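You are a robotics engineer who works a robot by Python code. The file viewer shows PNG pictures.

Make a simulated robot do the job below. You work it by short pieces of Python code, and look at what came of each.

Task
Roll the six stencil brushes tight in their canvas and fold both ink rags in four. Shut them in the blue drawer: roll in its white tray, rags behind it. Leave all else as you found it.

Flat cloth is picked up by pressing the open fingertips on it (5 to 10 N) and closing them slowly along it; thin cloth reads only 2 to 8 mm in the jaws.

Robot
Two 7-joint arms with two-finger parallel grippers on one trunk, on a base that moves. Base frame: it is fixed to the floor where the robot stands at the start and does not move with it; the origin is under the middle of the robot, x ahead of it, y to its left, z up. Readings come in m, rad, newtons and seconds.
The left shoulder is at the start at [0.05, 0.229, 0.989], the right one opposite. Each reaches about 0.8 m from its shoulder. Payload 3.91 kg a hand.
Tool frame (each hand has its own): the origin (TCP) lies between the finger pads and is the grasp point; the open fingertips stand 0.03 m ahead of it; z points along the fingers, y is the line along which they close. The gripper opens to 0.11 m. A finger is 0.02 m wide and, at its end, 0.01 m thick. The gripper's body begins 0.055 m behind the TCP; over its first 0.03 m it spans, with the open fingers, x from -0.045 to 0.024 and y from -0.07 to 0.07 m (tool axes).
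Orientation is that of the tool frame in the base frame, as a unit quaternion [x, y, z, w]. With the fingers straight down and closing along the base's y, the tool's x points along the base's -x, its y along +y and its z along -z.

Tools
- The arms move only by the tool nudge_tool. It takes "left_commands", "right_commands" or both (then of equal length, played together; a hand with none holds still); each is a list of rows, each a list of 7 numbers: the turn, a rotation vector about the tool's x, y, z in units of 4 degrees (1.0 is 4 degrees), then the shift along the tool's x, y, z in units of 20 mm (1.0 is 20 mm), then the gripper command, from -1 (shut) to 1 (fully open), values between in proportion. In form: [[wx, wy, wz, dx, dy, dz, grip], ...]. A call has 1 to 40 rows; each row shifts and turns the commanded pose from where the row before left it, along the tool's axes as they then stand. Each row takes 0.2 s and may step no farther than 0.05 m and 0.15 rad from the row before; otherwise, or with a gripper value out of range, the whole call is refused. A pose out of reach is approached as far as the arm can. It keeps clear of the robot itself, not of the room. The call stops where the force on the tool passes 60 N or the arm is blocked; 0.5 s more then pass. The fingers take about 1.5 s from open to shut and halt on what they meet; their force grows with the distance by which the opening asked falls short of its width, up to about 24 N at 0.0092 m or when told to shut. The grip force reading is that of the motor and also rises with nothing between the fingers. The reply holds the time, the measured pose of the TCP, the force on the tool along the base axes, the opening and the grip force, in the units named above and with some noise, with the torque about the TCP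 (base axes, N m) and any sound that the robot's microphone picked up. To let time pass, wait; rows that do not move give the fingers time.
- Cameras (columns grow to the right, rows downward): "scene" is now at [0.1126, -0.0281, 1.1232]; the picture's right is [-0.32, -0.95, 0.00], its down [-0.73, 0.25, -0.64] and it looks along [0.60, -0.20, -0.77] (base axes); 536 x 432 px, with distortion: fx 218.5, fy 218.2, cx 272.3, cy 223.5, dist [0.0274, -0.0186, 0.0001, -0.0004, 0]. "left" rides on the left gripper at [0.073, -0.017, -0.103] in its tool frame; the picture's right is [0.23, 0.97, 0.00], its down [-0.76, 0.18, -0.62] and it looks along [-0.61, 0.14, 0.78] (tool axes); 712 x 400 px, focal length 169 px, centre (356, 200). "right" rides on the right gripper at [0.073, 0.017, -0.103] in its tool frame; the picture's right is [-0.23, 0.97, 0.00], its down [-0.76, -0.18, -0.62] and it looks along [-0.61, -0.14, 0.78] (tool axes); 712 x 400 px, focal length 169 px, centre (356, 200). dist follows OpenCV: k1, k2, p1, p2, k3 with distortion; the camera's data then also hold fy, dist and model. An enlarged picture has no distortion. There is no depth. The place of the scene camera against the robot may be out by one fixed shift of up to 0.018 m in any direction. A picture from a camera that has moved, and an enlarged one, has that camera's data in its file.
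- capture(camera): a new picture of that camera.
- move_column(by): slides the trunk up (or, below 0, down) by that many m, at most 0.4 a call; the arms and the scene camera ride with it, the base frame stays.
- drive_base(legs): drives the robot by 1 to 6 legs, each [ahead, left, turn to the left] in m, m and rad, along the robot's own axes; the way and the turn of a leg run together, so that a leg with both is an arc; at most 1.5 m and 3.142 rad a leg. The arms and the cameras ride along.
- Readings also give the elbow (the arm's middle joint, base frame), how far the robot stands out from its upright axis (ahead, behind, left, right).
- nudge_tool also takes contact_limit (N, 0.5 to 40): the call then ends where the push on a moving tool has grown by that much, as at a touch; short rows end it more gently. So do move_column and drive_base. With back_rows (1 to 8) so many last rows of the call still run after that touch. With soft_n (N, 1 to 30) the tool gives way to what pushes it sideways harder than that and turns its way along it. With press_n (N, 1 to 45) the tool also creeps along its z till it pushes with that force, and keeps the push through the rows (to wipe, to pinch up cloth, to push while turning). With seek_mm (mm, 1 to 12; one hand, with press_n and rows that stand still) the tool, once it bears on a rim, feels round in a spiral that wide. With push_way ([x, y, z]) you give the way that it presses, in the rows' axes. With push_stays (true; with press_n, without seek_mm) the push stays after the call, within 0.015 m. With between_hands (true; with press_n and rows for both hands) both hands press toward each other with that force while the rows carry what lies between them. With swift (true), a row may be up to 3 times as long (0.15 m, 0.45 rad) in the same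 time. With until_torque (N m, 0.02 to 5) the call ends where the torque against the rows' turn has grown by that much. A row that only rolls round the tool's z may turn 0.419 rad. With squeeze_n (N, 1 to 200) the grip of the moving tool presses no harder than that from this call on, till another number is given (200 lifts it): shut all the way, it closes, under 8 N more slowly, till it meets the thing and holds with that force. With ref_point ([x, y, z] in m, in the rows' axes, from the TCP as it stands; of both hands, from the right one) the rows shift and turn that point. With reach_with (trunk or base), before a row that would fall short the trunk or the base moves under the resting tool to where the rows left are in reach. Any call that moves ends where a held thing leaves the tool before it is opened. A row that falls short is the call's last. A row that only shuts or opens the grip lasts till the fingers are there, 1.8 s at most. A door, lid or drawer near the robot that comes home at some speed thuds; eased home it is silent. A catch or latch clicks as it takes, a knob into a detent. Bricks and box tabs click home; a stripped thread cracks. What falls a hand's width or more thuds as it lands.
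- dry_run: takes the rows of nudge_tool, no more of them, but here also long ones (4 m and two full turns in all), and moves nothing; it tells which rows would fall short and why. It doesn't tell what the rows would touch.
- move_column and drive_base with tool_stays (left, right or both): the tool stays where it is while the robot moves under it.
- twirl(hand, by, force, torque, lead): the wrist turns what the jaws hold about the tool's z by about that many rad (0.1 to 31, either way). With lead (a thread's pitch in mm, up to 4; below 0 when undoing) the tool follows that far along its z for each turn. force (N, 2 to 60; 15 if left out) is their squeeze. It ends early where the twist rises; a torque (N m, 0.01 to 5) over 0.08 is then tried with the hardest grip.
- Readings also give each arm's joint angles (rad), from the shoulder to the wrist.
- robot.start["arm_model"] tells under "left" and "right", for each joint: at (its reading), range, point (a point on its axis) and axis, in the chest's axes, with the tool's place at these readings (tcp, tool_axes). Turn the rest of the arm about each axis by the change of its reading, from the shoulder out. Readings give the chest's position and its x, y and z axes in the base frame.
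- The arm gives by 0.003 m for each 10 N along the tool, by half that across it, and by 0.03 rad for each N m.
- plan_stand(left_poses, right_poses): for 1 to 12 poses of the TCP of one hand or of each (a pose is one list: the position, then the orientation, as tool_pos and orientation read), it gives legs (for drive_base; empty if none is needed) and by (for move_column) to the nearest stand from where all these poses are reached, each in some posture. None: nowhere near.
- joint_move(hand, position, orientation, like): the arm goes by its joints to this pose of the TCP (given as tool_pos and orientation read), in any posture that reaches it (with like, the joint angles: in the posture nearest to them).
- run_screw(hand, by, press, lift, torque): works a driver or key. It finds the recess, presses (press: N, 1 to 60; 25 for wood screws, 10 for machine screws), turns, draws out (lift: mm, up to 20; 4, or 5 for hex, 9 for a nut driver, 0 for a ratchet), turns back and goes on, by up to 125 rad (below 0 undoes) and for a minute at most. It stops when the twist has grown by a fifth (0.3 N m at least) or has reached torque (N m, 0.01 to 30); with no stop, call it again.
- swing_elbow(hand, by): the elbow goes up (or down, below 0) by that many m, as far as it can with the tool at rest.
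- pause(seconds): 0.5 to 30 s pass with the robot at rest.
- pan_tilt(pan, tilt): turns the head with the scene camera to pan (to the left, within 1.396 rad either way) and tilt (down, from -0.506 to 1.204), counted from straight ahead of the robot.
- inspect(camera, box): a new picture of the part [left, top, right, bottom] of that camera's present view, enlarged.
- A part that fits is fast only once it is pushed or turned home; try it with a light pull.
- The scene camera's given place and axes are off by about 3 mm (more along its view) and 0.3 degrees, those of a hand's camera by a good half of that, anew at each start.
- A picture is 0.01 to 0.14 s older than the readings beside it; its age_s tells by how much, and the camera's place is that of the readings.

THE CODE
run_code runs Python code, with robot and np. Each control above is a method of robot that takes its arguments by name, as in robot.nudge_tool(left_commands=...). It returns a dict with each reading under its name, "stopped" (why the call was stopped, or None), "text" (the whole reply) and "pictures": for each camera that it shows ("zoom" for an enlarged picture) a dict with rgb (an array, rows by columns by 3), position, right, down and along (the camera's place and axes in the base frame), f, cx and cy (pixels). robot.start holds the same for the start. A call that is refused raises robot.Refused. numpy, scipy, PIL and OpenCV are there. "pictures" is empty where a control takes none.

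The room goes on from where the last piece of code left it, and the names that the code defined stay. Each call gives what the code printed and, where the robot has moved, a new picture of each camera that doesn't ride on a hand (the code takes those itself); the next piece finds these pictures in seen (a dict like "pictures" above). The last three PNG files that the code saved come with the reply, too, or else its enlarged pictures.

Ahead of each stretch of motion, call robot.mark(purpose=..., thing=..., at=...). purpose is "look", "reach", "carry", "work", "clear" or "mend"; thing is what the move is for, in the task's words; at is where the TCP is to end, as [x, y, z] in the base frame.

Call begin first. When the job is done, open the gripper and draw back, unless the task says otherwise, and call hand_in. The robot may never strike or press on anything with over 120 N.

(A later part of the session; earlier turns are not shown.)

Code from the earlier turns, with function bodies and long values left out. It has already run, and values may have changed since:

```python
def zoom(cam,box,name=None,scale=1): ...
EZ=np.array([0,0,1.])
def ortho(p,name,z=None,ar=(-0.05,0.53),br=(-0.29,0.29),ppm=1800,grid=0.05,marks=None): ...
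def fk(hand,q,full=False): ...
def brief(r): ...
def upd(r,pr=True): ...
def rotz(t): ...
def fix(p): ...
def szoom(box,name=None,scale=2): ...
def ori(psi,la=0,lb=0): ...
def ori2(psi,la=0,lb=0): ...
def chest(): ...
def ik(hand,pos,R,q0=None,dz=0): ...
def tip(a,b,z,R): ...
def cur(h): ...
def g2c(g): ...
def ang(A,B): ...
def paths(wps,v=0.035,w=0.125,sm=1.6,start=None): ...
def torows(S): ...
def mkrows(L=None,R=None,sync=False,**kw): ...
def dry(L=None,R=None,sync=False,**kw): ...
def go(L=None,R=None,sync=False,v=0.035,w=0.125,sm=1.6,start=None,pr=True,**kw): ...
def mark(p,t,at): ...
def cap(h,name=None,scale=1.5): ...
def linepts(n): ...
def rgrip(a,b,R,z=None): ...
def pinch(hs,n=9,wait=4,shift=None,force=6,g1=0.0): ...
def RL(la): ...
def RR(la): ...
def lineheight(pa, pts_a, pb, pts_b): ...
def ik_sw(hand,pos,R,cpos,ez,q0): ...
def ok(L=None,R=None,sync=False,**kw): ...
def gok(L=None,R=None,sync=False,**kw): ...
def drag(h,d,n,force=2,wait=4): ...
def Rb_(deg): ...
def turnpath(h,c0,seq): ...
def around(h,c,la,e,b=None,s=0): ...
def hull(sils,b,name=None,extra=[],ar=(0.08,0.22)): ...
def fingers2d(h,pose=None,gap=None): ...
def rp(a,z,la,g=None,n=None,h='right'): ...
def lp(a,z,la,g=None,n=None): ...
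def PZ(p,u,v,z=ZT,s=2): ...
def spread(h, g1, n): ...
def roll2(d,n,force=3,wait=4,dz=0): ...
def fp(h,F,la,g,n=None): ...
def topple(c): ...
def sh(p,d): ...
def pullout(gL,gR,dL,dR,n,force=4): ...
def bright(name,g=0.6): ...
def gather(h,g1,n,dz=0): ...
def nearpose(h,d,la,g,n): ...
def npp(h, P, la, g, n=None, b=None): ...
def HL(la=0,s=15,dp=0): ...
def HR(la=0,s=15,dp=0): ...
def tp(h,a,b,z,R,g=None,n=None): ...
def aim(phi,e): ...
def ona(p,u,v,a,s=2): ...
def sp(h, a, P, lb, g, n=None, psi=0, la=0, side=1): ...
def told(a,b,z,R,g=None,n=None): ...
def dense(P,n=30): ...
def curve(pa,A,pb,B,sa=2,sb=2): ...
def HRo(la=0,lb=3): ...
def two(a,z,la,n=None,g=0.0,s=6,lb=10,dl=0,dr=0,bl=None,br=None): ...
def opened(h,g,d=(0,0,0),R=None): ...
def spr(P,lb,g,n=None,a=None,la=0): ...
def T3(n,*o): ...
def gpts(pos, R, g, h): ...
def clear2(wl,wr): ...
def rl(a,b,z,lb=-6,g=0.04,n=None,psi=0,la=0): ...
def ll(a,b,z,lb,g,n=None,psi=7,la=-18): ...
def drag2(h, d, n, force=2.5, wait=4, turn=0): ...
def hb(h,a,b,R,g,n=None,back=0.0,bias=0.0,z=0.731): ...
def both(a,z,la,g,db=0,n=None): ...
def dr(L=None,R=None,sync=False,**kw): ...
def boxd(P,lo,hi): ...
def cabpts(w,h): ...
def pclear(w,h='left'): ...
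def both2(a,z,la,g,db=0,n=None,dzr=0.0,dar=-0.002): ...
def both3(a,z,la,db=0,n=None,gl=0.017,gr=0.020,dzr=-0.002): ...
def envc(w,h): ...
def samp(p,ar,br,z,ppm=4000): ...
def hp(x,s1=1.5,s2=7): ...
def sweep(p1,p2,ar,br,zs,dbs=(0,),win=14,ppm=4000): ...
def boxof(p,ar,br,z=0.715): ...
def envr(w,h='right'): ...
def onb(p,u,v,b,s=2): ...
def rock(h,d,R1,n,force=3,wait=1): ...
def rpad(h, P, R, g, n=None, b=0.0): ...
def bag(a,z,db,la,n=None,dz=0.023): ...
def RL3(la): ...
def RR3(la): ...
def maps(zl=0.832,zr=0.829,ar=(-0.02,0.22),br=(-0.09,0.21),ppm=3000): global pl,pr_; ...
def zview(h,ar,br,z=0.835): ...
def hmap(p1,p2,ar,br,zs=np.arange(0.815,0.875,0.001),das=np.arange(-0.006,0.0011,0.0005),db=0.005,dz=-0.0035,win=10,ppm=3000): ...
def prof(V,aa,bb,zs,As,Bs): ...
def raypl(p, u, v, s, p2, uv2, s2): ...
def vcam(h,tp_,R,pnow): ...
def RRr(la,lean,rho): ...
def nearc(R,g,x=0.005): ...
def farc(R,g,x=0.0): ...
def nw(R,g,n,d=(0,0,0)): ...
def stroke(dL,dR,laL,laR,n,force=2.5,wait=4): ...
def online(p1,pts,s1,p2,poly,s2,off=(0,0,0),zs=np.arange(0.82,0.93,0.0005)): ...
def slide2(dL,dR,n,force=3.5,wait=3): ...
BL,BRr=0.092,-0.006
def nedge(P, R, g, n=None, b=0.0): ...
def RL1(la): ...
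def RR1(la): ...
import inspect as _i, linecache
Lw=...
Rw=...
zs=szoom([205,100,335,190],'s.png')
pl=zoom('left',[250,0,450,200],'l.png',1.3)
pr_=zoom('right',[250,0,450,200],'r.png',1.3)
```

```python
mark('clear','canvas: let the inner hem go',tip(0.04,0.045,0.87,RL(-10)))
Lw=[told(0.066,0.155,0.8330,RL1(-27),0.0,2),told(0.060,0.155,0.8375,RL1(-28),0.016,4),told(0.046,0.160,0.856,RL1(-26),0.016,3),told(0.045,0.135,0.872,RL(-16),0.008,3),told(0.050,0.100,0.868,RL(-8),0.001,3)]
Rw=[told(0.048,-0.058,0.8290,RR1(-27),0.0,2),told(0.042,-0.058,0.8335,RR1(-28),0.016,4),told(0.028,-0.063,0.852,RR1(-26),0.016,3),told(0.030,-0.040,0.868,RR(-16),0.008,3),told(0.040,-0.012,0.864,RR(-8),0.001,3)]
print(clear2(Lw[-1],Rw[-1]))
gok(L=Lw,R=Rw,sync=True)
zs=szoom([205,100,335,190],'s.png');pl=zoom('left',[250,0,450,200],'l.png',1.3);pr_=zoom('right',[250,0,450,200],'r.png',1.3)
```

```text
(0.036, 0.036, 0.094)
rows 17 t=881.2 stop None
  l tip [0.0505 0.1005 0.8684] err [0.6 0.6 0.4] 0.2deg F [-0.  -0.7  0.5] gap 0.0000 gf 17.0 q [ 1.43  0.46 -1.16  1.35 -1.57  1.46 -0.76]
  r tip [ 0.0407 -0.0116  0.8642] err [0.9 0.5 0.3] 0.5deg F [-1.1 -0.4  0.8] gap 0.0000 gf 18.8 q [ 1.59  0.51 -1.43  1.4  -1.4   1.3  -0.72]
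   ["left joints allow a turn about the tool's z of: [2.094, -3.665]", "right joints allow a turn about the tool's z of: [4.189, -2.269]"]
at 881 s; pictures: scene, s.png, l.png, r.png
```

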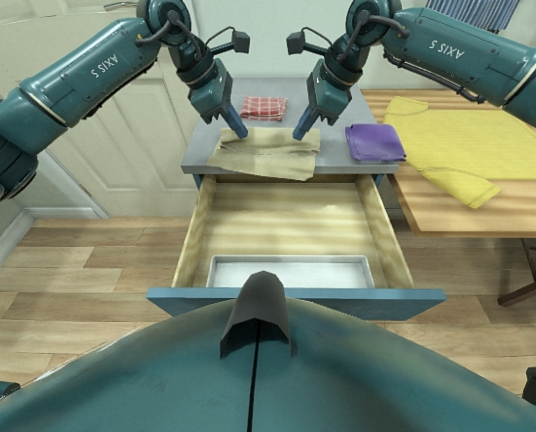

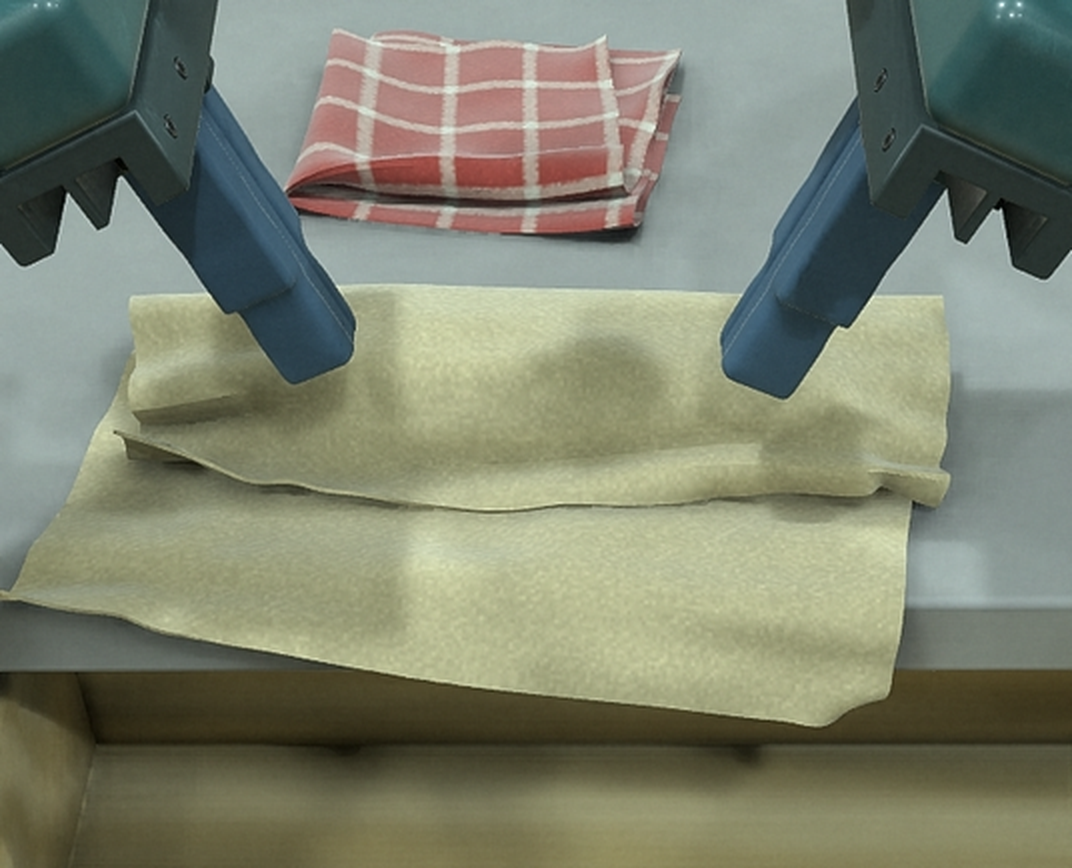

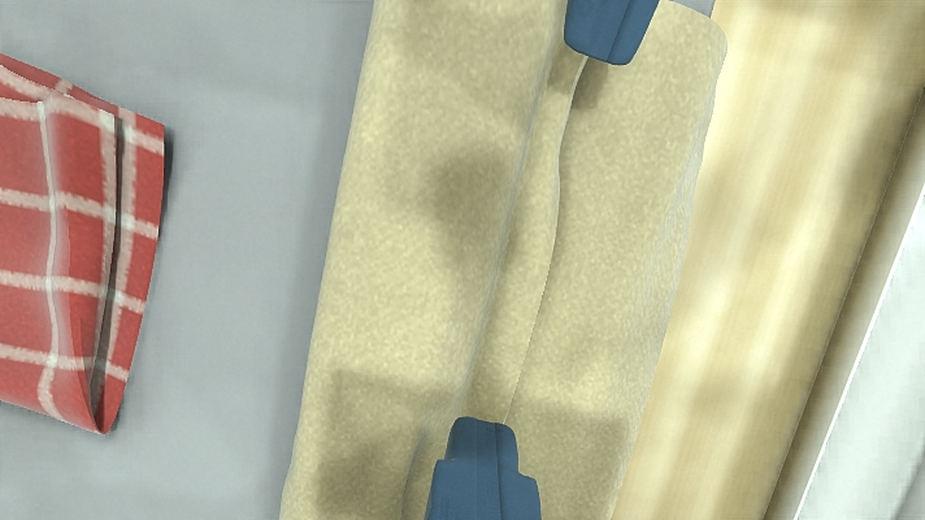

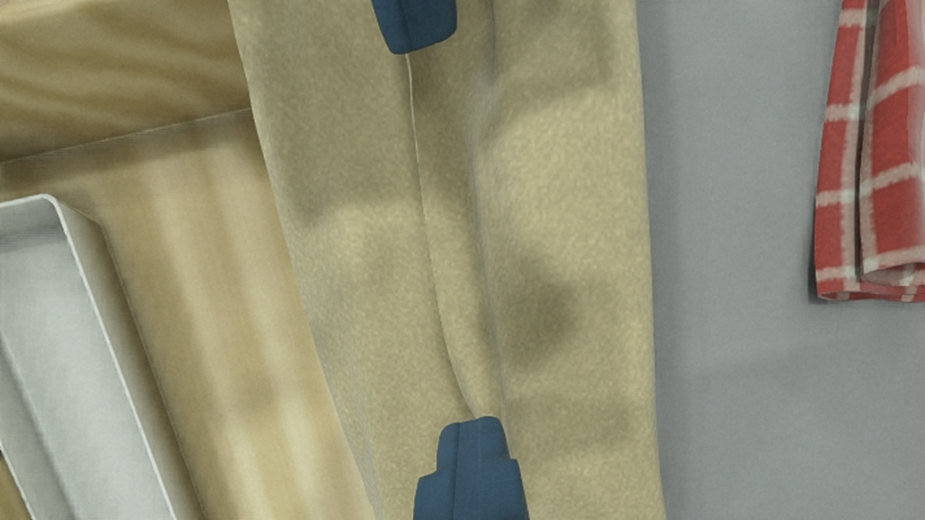

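```python
for nm,uv in [('hem',(250,484)),('hem',(370,497)),('hem',(490,511)),('hem',(600,507)),('hem',(700,501)),('hem',(800,495)),('valley',(700,458)),('valley',(560,465))]:
    print(nm,[PZ(zs,*uv,z).round(4).tolist() for z in (0.825,0.830)])
for nm,p,uv in [('l hem',pl,(508,410)),('l hem',pl,(535,320)),('l hem',pl,(556,220)),('l hem',pl,(570,110)),('l front',pl,(470,380)),('l front',pl,(510,190)),('l rear',pl,(295,440)),('l rear',pl,(330,220)),('r hem',pr_,(470,405)),('r hem',pr_,(437,300)),('r hem',pr_,(418,170)),('r front',pr_,(500,370)),('r front',pr_,(478,180)),('r rear',pr_,(658,440)),('r rear',pr_,(650,200))]:
    print(nm,[PZ(p,*uv,z,1.3).round(4).tolist() for z in (0.824,0.830,0.84)])
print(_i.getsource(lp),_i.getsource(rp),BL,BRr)
```

```text
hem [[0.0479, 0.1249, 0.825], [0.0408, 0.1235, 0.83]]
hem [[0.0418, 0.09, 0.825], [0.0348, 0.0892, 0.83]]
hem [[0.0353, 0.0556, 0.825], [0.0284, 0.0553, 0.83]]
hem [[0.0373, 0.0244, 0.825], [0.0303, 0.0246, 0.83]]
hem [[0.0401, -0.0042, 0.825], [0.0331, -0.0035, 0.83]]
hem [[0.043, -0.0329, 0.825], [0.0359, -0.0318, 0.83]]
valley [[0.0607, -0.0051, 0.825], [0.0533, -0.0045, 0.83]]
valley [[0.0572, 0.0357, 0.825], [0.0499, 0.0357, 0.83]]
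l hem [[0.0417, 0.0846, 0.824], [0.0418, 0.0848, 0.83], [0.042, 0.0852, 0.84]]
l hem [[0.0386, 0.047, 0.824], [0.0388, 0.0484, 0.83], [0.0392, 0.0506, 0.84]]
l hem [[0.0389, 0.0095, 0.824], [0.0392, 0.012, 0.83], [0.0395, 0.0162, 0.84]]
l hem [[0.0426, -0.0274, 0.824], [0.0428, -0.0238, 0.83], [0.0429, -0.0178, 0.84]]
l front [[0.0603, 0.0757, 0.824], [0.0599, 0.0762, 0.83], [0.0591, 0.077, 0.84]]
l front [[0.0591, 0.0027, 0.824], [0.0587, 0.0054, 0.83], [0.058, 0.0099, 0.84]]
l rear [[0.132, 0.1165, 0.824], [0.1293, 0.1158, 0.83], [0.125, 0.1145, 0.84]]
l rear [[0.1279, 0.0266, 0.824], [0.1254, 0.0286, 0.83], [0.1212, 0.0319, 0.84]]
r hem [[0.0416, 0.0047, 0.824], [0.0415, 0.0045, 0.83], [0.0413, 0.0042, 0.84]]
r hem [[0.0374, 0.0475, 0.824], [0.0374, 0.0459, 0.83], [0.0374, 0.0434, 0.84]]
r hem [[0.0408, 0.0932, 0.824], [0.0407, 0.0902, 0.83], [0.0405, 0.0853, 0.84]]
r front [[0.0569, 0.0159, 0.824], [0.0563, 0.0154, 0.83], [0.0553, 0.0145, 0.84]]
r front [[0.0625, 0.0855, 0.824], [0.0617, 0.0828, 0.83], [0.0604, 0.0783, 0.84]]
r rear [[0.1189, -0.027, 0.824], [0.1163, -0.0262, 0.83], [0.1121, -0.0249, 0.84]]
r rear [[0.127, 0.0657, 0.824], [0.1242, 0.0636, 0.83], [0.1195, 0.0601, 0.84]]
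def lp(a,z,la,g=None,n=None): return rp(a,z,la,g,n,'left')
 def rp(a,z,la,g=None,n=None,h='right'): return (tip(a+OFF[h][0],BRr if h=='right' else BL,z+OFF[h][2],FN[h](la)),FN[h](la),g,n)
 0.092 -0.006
at 881 s; pictures: none, as the robot has not moved
```

```python
BL=0.090;BRr=-0.005
mark('work','canvas: pin the tail and tighten the roll',tip(0.05,0.043,0.83,RL(-7)))
gok(L=[lp(0.041,0.845,-7,0.001,3),lp(0.040,0.8305,-7,0.001,3)],R=[rp(0.043,0.845,-7,0.001,3),rp(0.043,0.8305,-7,0.001,3)],sync=True)
roll2(0,1,4,3)
pullout(0.024,0.018,0.007,0.0,8)
zs=szoom([205,100,335,190],'s.png');pl=zoom('left',[250,0,450,200],'l.png',1.3);pr_=zoom('right',[250,0,450,200],'r.png',1.3)
```

```text
rows 8 t=883.1 stop None
  l tip [0.0404 0.0897 0.8303] err [ 0.3 -0.2 -0.2] 0.3deg F [ 0.  -0.5  0.2] gap 0.0000 gf 17.2 q [ 1.37  0.47 -1.19  1.4  -1.61  1.4  -0.72]
  r tip [ 0.0405 -0.0047  0.8259] err [ 0.3  0.3 -1.1] 0.2deg F [-1.3 -0.1  1. ] gap 0.0000 gf 18.6 q [ 1.52  0.5  -1.46  1.4  -1.44  1.24 -0.72]
   ["left joints allow a turn about the tool's z of: [2.269, -3.665]", "right joints allow a turn about the tool's z of: [3.665, -2.269]"]
None 884.2
left [0.0403 0.0898 0.829 ] [ 0.1 -0.9  3.8]
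right [ 0.0401 -0.0049  0.8243] [-0.8  0.1  2.5]
rows 10 t=891.6 stop None
  l tip [0.044  0.0898 0.8302] err [-0.6 -0.1 -0.2] 0.4deg F [-0.9 -0.3  4.8] gap 0.0233 gf 0.1 q [ 1.37  0.46 -1.19  1.37 -1.61  1.4  -0.74]
  r tip [ 0.0483 -0.0052  0.8255] err [-0.3 -0.4  0. ] 0.3deg F [-1.7 -0.2  2.9] gap 0.0181 gf 0.0 q [ 1.52  0.48 -1.45  1.36 -1.44  1.24 -0.75]
   ["left joints allow a turn about the tool's z of: [2.269, -3.665]", "right joints allow a turn about the tool's z of: [3.84, -2.269]"]
at 892 s; pictures: scene, s.png, l.png, r.png
```

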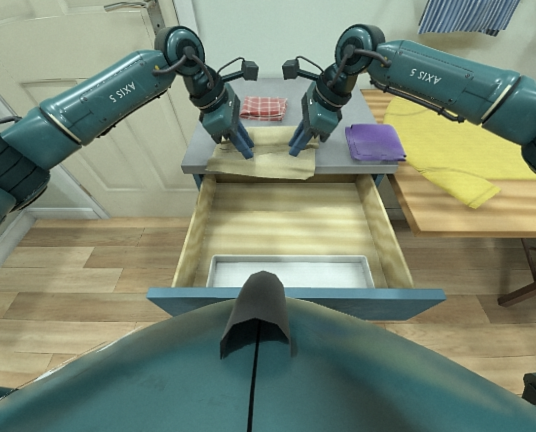

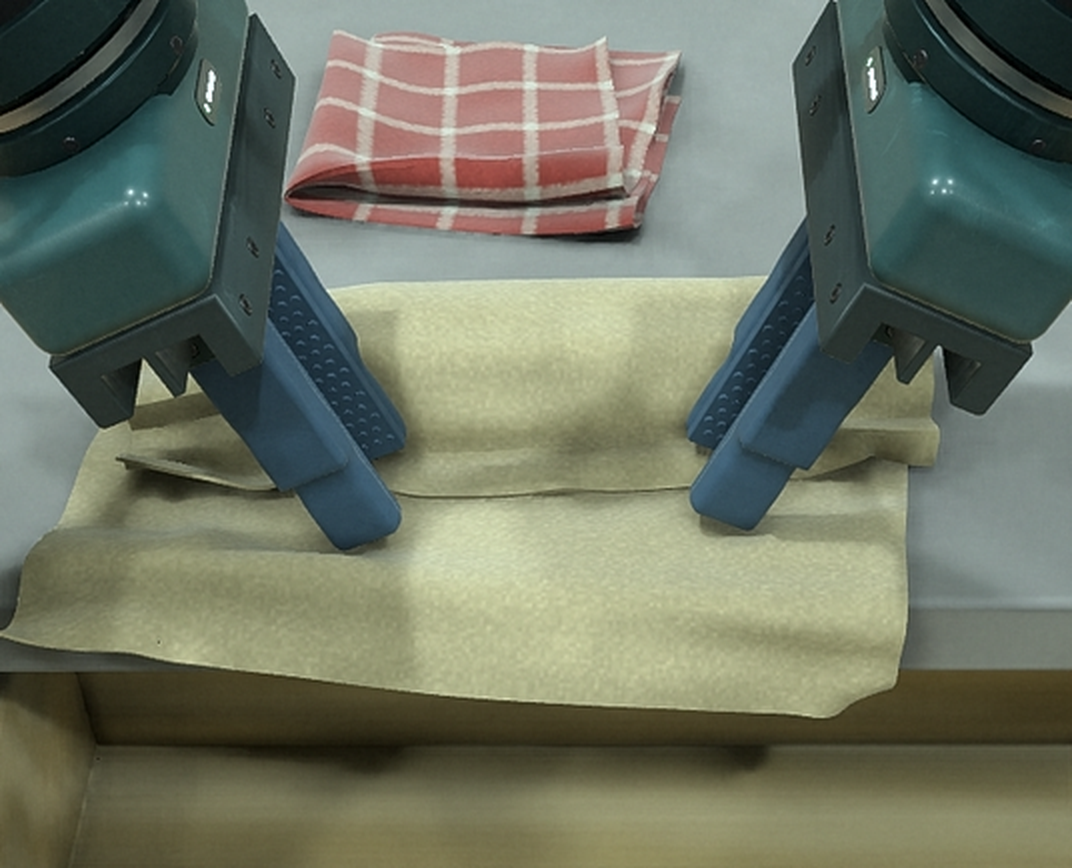

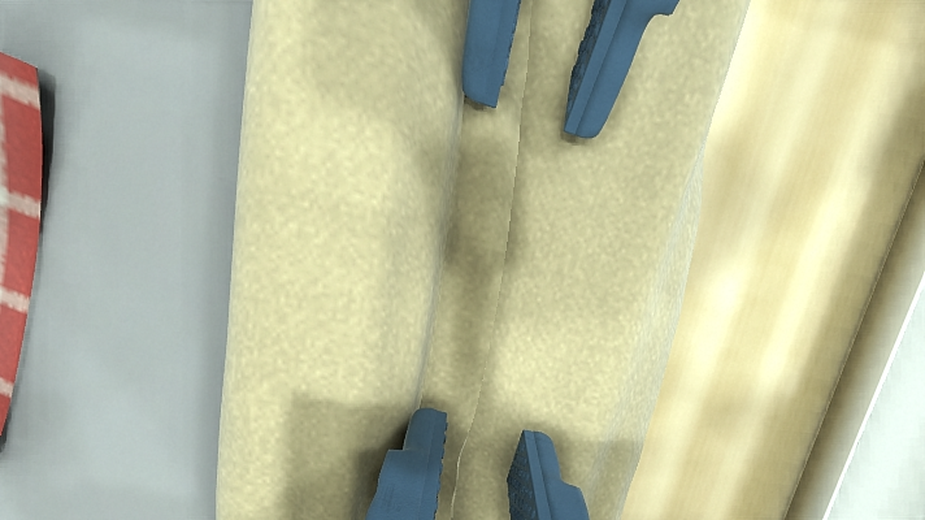

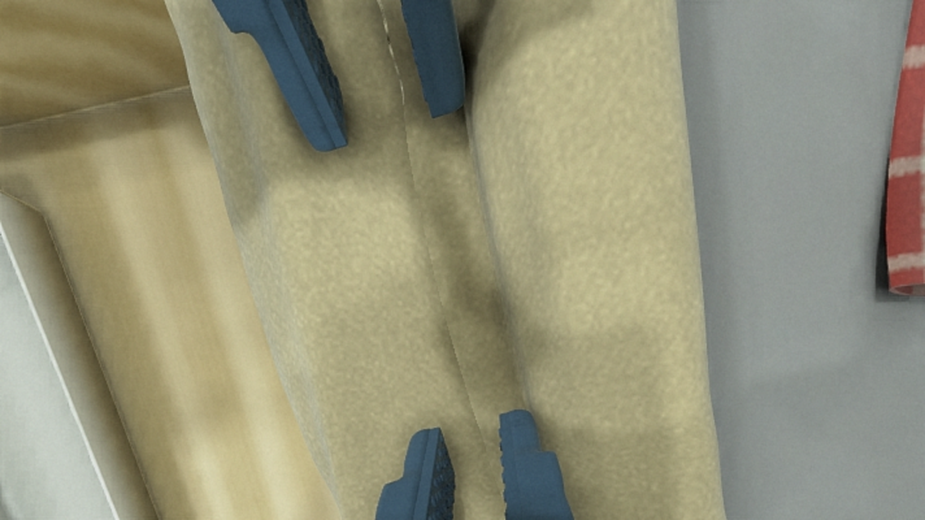

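```python
def meas(pl,pr_,pts):
    for nm,p,uv in pts: print(nm,[PZ(p,*uv,z,1.3).round(4).tolist() for z in (0.825,0.838)])
meas(pl,pr_,[('l rear',pl,(220,420)),('l rear',pl,(240,150)),('l front',pl,(422,380)),('l hem',pl,(478,390)),('l hem',pl,(515,170)),('r rear',pr_,(714,420)),('r front',pr_,(525,390)),('r hem',pr_,(470,400))])
pullout(0.046,0.040,0.008,0.004,9)
zs=szoom([205,100,335,190],'s.png');pl=zoom('left',[250,0,450,200],'l.png',1.3);pr_=zoom('right',[250,0,450,200],'r.png',1.3)
```

```text
l rear [[0.1349, 0.0997, 0.825], [0.1272, 0.0981, 0.838]]
l rear [[0.1352, 0.0159, 0.825], [0.1275, 0.0213, 0.838]]
l front [[0.0673, 0.0717, 0.825], [0.0652, 0.0724, 0.838]]
l hem [[0.0478, 0.0709, 0.825], [0.0473, 0.0717, 0.838]]
l hem [[0.0501, 0.0044, 0.825], [0.0494, 0.0106, 0.838]]
r rear [[0.1296, -0.0124, 0.825], [0.1225, -0.011, 0.838]]
r front [[0.0675, 0.011, 0.825], [0.0657, 0.0104, 0.838]]
r hem [[0.0488, 0.0117, 0.825], [0.0485, 0.0111, 0.838]]
rows 11 t=894.2 stop None
  l tip [0.0471 0.0903 0.8316] err [0.2 0.4 0.1] 0.2deg F [-0.4 -0.5  4.5] gap 0.0460 gf 0.1 q [ 1.37  0.45 -1.19  1.36 -1.61  1.41 -0.74]
  r tip [ 0.0548 -0.0056  0.8268] err [-0.3 -0.4 -0.1] 0.2deg F [-1.9 -0.3  2.8] gap 0.0393 gf 0.0 q [ 1.52  0.47 -1.45  1.32 -1.43  1.25 -0.77]
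   ["left joints allow a turn about the tool's z of: [2.094, -3.665]", "right joints allow a turn about the tool's z of: [3.84, -2.094]"]
at 894 s; pictures: scene, s.png, l.png, r.png
```

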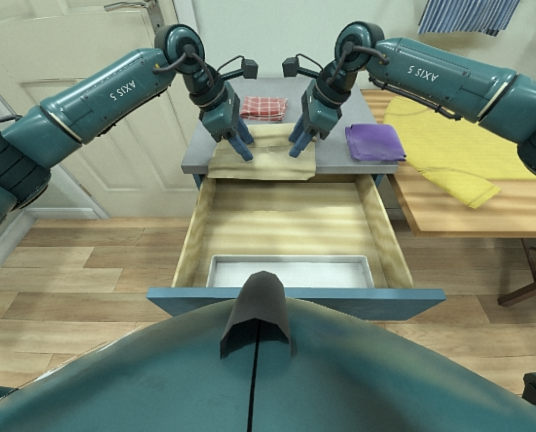

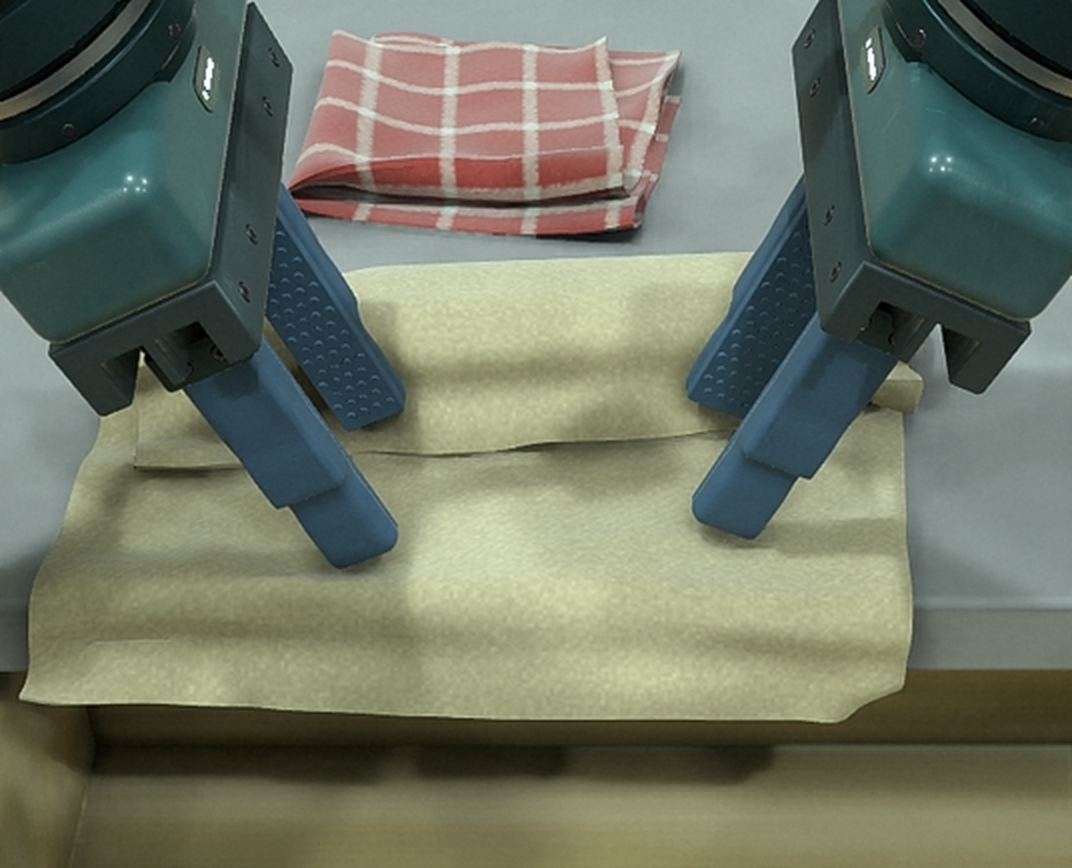

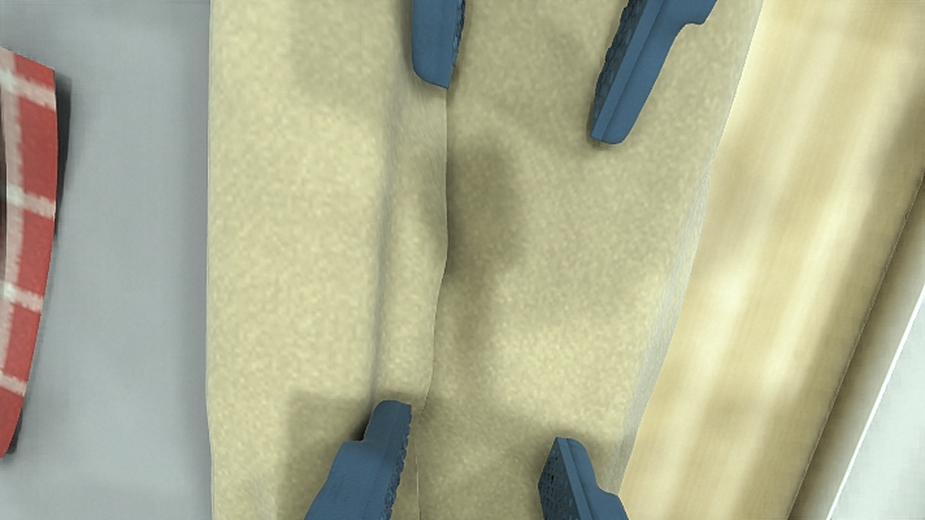

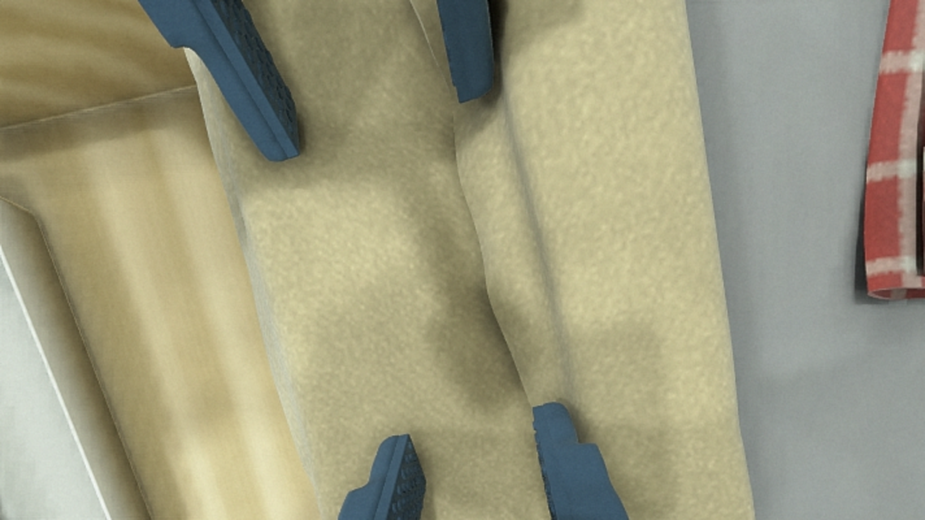

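```python
meas(pl,pr_,[('l rear',pl,(208,420)),('l rear',pl,(208,150)),('l front',pl,(372,380)),('l front',pl,(388,170)),('l hem',pl,(428,390)),('l hem',pl,(446,170)),('r rear',pr_,(738,420)),('r rear',pr_,(705,150)),('r front',pr_,(572,390)),('r hem',pr_,(522,390)),('r hem',pr_,(460,170))])
for uv in [(400,266),(550,258),(730,253)]:
    print([PZ(zs,*uv,z).round(3).tolist() for z in (0.845,0.85,0.855,0.86)])
for uv in [(22,700),(400,715),(600,720),(835,722),(903,688)]:
    print('tail',[PZ(zs,*uv,z).round(3).tolist() for z in (0.805,0.812,0.82)])
```

```text
l rear [[0.143, 0.1016, 0.825], [0.135, 0.0999, 0.838]]
l rear [[0.1494, 0.0183, 0.825], [0.1408, 0.0234, 0.838]]
l front [[0.0877, 0.0758, 0.825], [0.0842, 0.0762, 0.838]]
l front [[0.0928, 0.0123, 0.825], [0.0889, 0.0179, 0.838]]
l hem [[0.068, 0.075, 0.825], [0.0661, 0.0755, 0.838]]
l hem [[0.0748, 0.0086, 0.825], [0.0724, 0.0145, 0.838]]
r rear [[0.1448, -0.0147, 0.825], [0.137, -0.0131, 0.838]]
r rear [[0.1414, 0.0686, 0.825], [0.1339, 0.0631, 0.838]]
r front [[0.0897, 0.0072, 0.825], [0.0866, 0.007, 0.838]]
r hem [[0.073, 0.0108, 0.825], [0.0713, 0.0102, 0.838]]
r hem [[0.0666, 0.0782, 0.825], [0.0654, 0.0719, 0.838]]
[[0.13, 0.085, 0.845], [0.121, 0.084, 0.85], [0.112, 0.083, 0.855], [0.103, 0.082, 0.86]]
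[[0.135, 0.039, 0.845], [0.126, 0.039, 0.85], [0.117, 0.039, 0.855], [0.107, 0.039, 0.86]]
[[0.138, -0.017, 0.845], [0.129, -0.016, 0.85], [0.12, -0.015, 0.855], [0.11, -0.014, 0.86]]
tail [[-0.022, 0.183, 0.805], [-0.029, 0.18, 0.812], [-0.039, 0.177, 0.82]]
tail [[-0.027, 0.079, 0.805], [-0.035, 0.078, 0.812], [-0.044, 0.077, 0.82]]
tail [[-0.029, 0.025, 0.805], [-0.037, 0.025, 0.812], [-0.046, 0.025, 0.82]]
tail [[-0.03, -0.039, 0.805], [-0.038, -0.037, 0.812], [-0.047, -0.035, 0.82]]
tail [[-0.016, -0.059, 0.805], [-0.024, -0.057, 0.812], [-0.033, -0.054, 0.82]]
at 894 s; pictures: none, as the robot has not moved
```

```python
pw=(cur('left')[1].T@(-EZ)+cur('right')[1].T@(-EZ))/2
gok(L=[nearpose('left',0.005,-4,0.062,8)],R=[nearpose('right',0.009,-4,0.055,8)],sync=True,press_n=4,push_way=[float(x) for x in pw])
zs=szoom([205,100,335,190],'s.png');pl=zoom('left',[230,0,430,200],'l.png',1.3);pr_=zoom('right',[270,0,470,200],'r.png',1.3)
```

```text
left near edge to [0.0094 0.0901 0.8276]
right near edge to [ 0.016  -0.0056  0.823 ]
rows 10 t=896.8 stop None
  l tip [0.05   0.0901 0.8307] err [-0.3  0.1  0.3] 0.3deg F [-0.5 -0.6  3.7] gap 0.0615 gf 0.1 q [ 1.38  0.42 -1.19  1.28 -1.57  1.44 -0.78]
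  r tip [ 0.054  -0.0055  0.8257] err [0.4 0.2 0.1] 0.4deg F [-1.3 -0.   2.9] gap 0.0548 gf 0.1 q [ 1.52  0.44 -1.44  1.26 -1.4   1.3  -0.79]
   ["left joints allow a turn about the tool's z of: [2.094, -3.665]", "right joints allow a turn about the tool's z of: [3.84, -2.094]"]
at 898 s; pictures: scene, s.png, l.png, r.png
```

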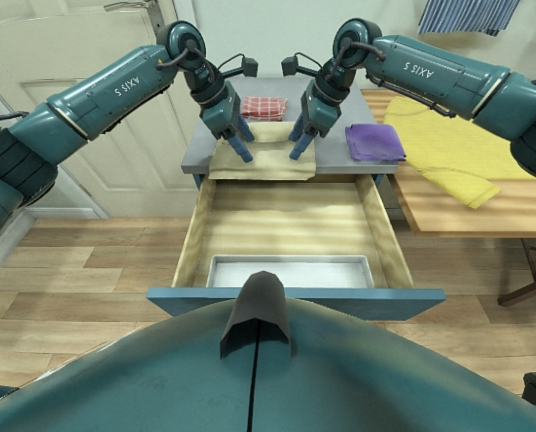

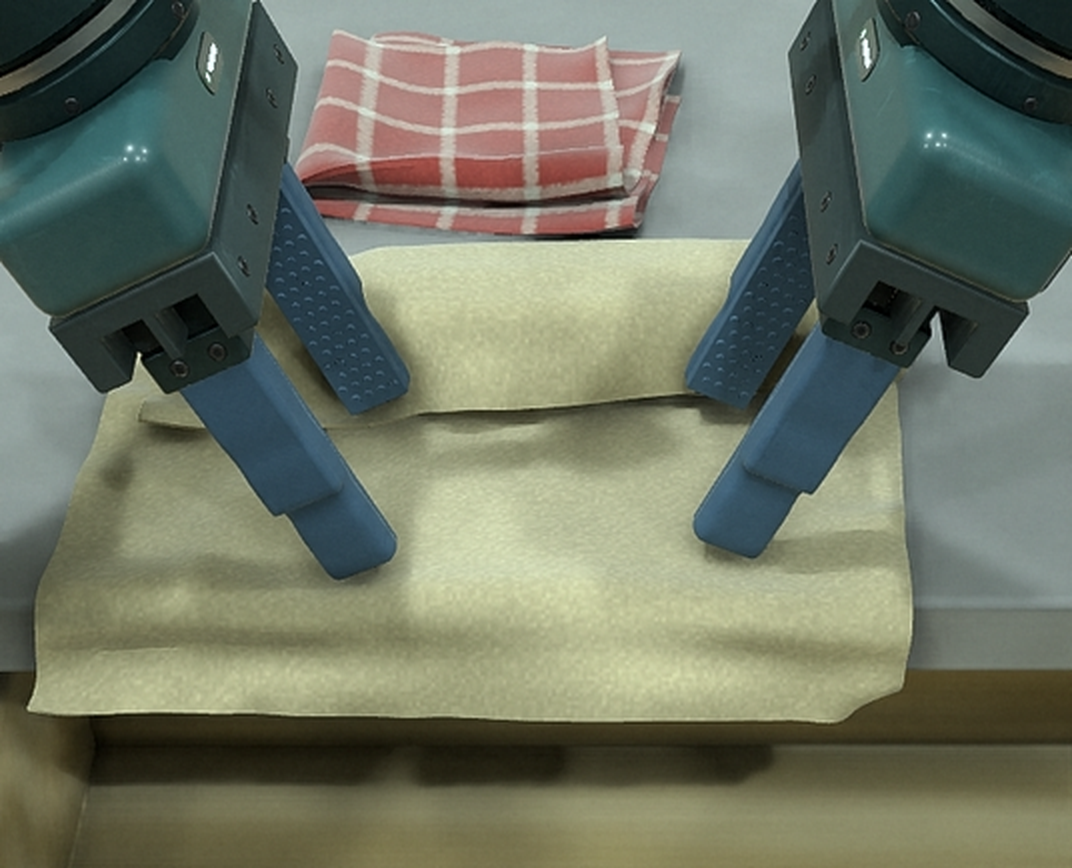

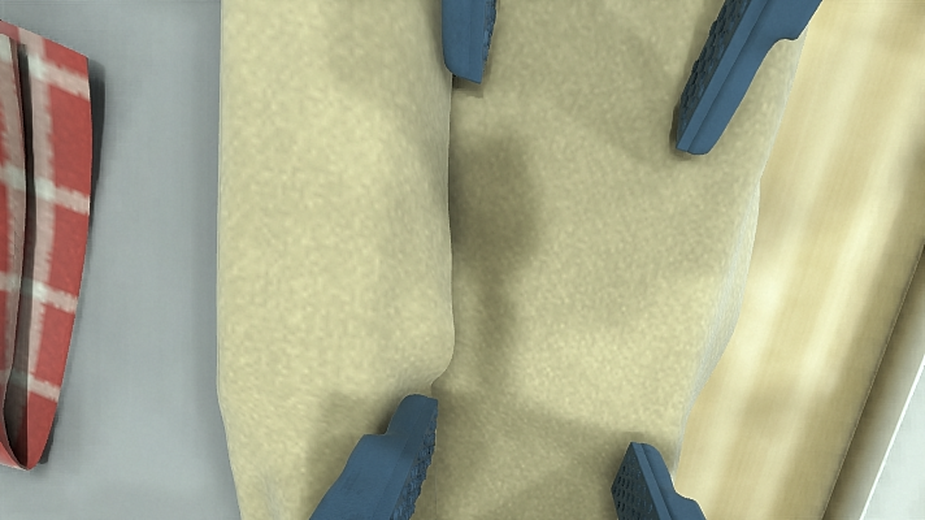

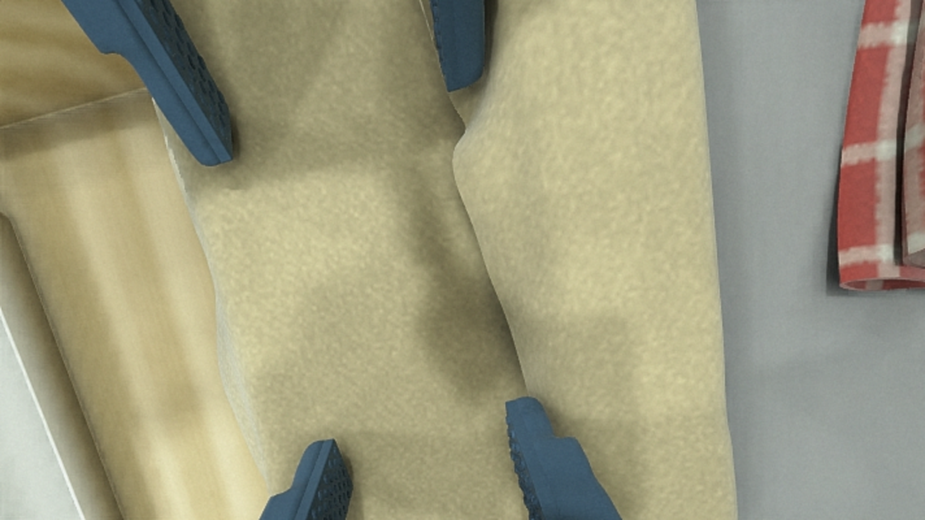

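```python
meas(pl,pr_,[('l rear',pl,(218,390)),('l rear',pl,(219,150)),('l front',pl,(453,340)),('l front',pl,(449,170)),('r rear',pr_,(728,420)),('r rear',pr_,(708,150)),('r front',pr_,(525,390)),('r front',pr_,(455,170))])
for uv in [(400,247),(550,240),(730,240)]:
    print([PZ(zs,*uv,z).round(3).tolist() for z in (0.845,0.85,0.855,0.86)])
for uv in [(430,412),(550,407),(680,396)]:
    print('hem',[PZ(zs,*uv,z).round(3).tolist() for z in (0.824,0.828,0.832)])
for uv in [(28,712),(400,715),(600,720),(835,722),(903,688)]:
    print('tail',[PZ(zs,*uv,z).round(3).tolist() for z in (0.805,0.812,0.82)])
meas(pl,pr_,[('l tail',pl,(735,340)),('l tail',pl,(760,200)),('r tail',pr_,(228,370)),('r tail',pr_,(200,230))])
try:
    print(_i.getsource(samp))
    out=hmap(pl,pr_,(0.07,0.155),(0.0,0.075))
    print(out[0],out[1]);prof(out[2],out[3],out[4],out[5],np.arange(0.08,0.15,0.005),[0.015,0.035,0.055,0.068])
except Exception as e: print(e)
z2=szoom([240,118,300,158],'z.png')
```

```text
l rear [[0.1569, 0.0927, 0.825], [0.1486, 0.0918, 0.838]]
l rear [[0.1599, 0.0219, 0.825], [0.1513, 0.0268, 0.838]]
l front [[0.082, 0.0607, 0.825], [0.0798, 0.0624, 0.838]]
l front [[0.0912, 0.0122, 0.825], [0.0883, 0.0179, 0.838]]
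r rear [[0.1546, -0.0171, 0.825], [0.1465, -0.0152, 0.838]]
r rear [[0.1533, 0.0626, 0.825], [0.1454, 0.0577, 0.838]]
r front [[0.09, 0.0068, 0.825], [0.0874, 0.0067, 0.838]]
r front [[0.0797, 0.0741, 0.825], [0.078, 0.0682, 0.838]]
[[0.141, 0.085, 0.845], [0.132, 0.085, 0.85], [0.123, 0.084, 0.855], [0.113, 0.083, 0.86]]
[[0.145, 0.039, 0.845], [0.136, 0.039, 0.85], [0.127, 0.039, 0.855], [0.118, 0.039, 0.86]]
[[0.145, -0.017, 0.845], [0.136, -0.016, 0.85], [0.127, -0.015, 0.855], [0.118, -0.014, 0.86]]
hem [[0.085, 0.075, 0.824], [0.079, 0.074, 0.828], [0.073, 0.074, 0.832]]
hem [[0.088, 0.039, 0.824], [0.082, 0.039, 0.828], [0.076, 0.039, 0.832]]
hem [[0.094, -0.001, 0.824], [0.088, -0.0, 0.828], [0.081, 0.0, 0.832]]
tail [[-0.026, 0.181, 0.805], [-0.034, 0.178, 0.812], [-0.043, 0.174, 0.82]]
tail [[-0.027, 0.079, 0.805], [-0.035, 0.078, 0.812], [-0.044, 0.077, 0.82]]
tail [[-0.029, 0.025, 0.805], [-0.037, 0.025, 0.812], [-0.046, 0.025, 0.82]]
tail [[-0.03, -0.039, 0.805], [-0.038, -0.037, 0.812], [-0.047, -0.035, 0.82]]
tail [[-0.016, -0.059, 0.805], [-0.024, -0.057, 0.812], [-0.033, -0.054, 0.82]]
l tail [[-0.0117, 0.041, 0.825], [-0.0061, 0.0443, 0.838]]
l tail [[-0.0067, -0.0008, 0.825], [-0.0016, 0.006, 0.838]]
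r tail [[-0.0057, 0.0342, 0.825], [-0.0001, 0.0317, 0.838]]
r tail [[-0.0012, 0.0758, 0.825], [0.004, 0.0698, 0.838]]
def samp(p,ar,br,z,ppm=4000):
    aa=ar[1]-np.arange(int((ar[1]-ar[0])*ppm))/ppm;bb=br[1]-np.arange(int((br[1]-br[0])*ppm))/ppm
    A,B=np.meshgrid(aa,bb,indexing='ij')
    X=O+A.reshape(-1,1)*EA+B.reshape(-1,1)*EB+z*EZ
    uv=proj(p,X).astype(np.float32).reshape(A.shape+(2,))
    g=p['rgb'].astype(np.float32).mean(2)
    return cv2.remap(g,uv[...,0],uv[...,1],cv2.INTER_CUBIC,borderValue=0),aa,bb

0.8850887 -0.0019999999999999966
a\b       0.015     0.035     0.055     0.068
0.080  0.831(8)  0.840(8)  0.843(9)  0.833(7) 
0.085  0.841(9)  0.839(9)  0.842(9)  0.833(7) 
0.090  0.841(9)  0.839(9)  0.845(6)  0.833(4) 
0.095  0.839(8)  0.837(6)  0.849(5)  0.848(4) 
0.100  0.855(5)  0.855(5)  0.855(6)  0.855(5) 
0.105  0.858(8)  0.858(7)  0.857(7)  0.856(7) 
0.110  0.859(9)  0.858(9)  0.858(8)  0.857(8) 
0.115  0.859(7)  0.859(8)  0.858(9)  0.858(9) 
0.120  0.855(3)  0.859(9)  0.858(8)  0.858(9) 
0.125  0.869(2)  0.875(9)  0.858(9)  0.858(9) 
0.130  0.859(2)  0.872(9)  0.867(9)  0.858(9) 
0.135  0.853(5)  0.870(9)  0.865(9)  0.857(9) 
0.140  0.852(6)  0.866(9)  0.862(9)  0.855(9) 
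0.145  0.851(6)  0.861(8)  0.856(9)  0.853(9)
at 898 s; pictures: z.png
```

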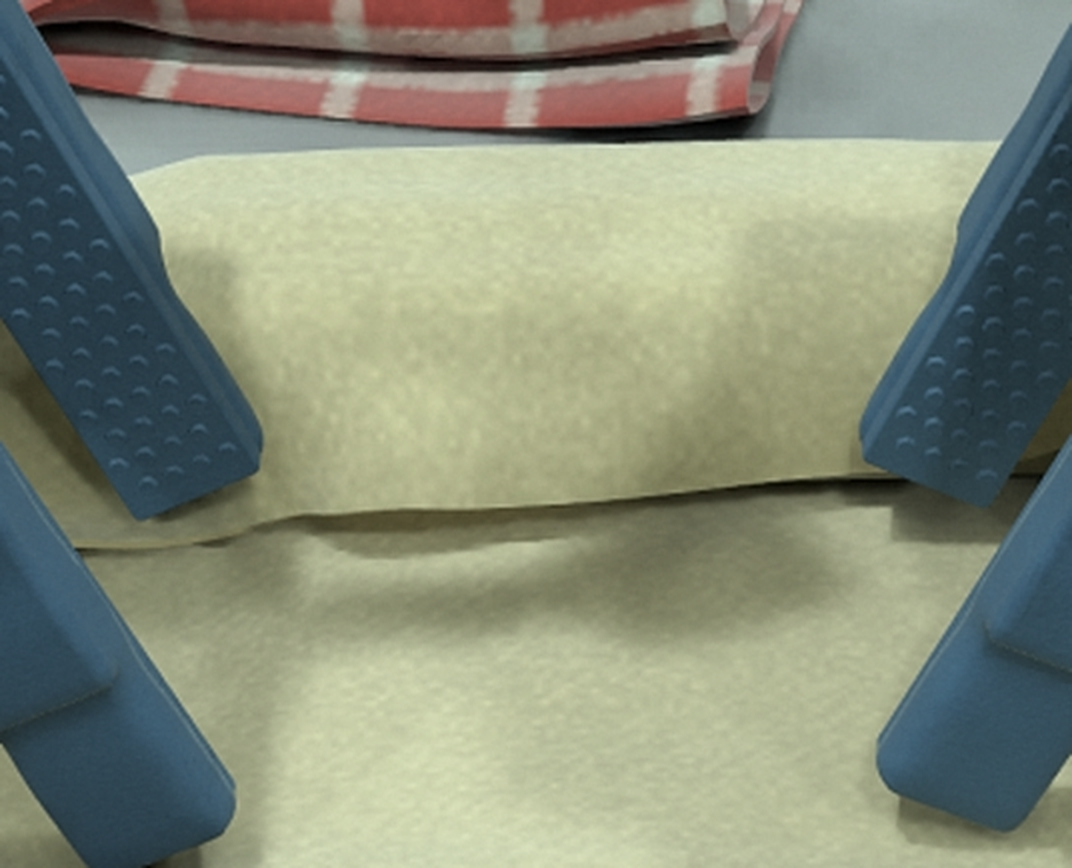

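```python
mark('reach','canvas: the hem of the tail',tip(-0.03,0.05,0.82,RL(-48)))
BL=0.108;BRr=-0.003
l0=spread('left',0.046,4);r0=spread('right',0.044,4)
Lw=[(l0[0]+EZ*0.002,)+l0[1:],npp('left',(0.014,0.846),-8,0.044,2,0.094),npp('left',(-0.035,0.846),-30,0.044,4,0.104),npp('left',(-0.046,0.812),-48,0.045,4)]
Rw=[(r0[0]+EZ*0.002,)+r0[1:],npp('right',(0.020,0.846),-8,0.044,2,-0.005),npp('right',(-0.035,0.846),-30,0.044,4),npp('right',(-0.046,0.812),-48,0.045,4)]
print(clear2(Lw[-1],Rw[-1]),clear2(Lw[-2],Rw[-2]))
gok(L=Lw,R=Rw,sync=True)
SB=[200,105,335,205]
zs=szoom(SB,'s.png');pl=cap('left','l.png',2);pr_=cap('right','r.png',2)
```

```text
(0.035, 0.035, 0.093) (0.031, 0.031, 0.089)
rows 16 t=901.6 stop None
  l tip [-0.0312  0.1087  0.8267] err [-0.2  0.6 -1.9] 0.4deg F [-0.1 -0.5  0. ] gap 0.0430 gf 0.0 q [ 1.13  0.83 -1.28  2.24 -2.5   1.08 -0.3 ]
  r tip [-0.0338 -0.0021  0.8244] err [ 0.2  0.9 -0.7] 0.4deg F [-0.9 -0.1  0.5] gap 0.0435 gf 0.1 q [ 1.4   0.77 -1.58  2.22 -2.55  1.03 -0.07]
   ["left joints allow a turn about the tool's z of: [3.84, -4.363]", "right joints allow a turn about the tool's z of: [4.189, -3.84]"]
at 902 s; pictures: scene, s.png, l.png, r.png
```

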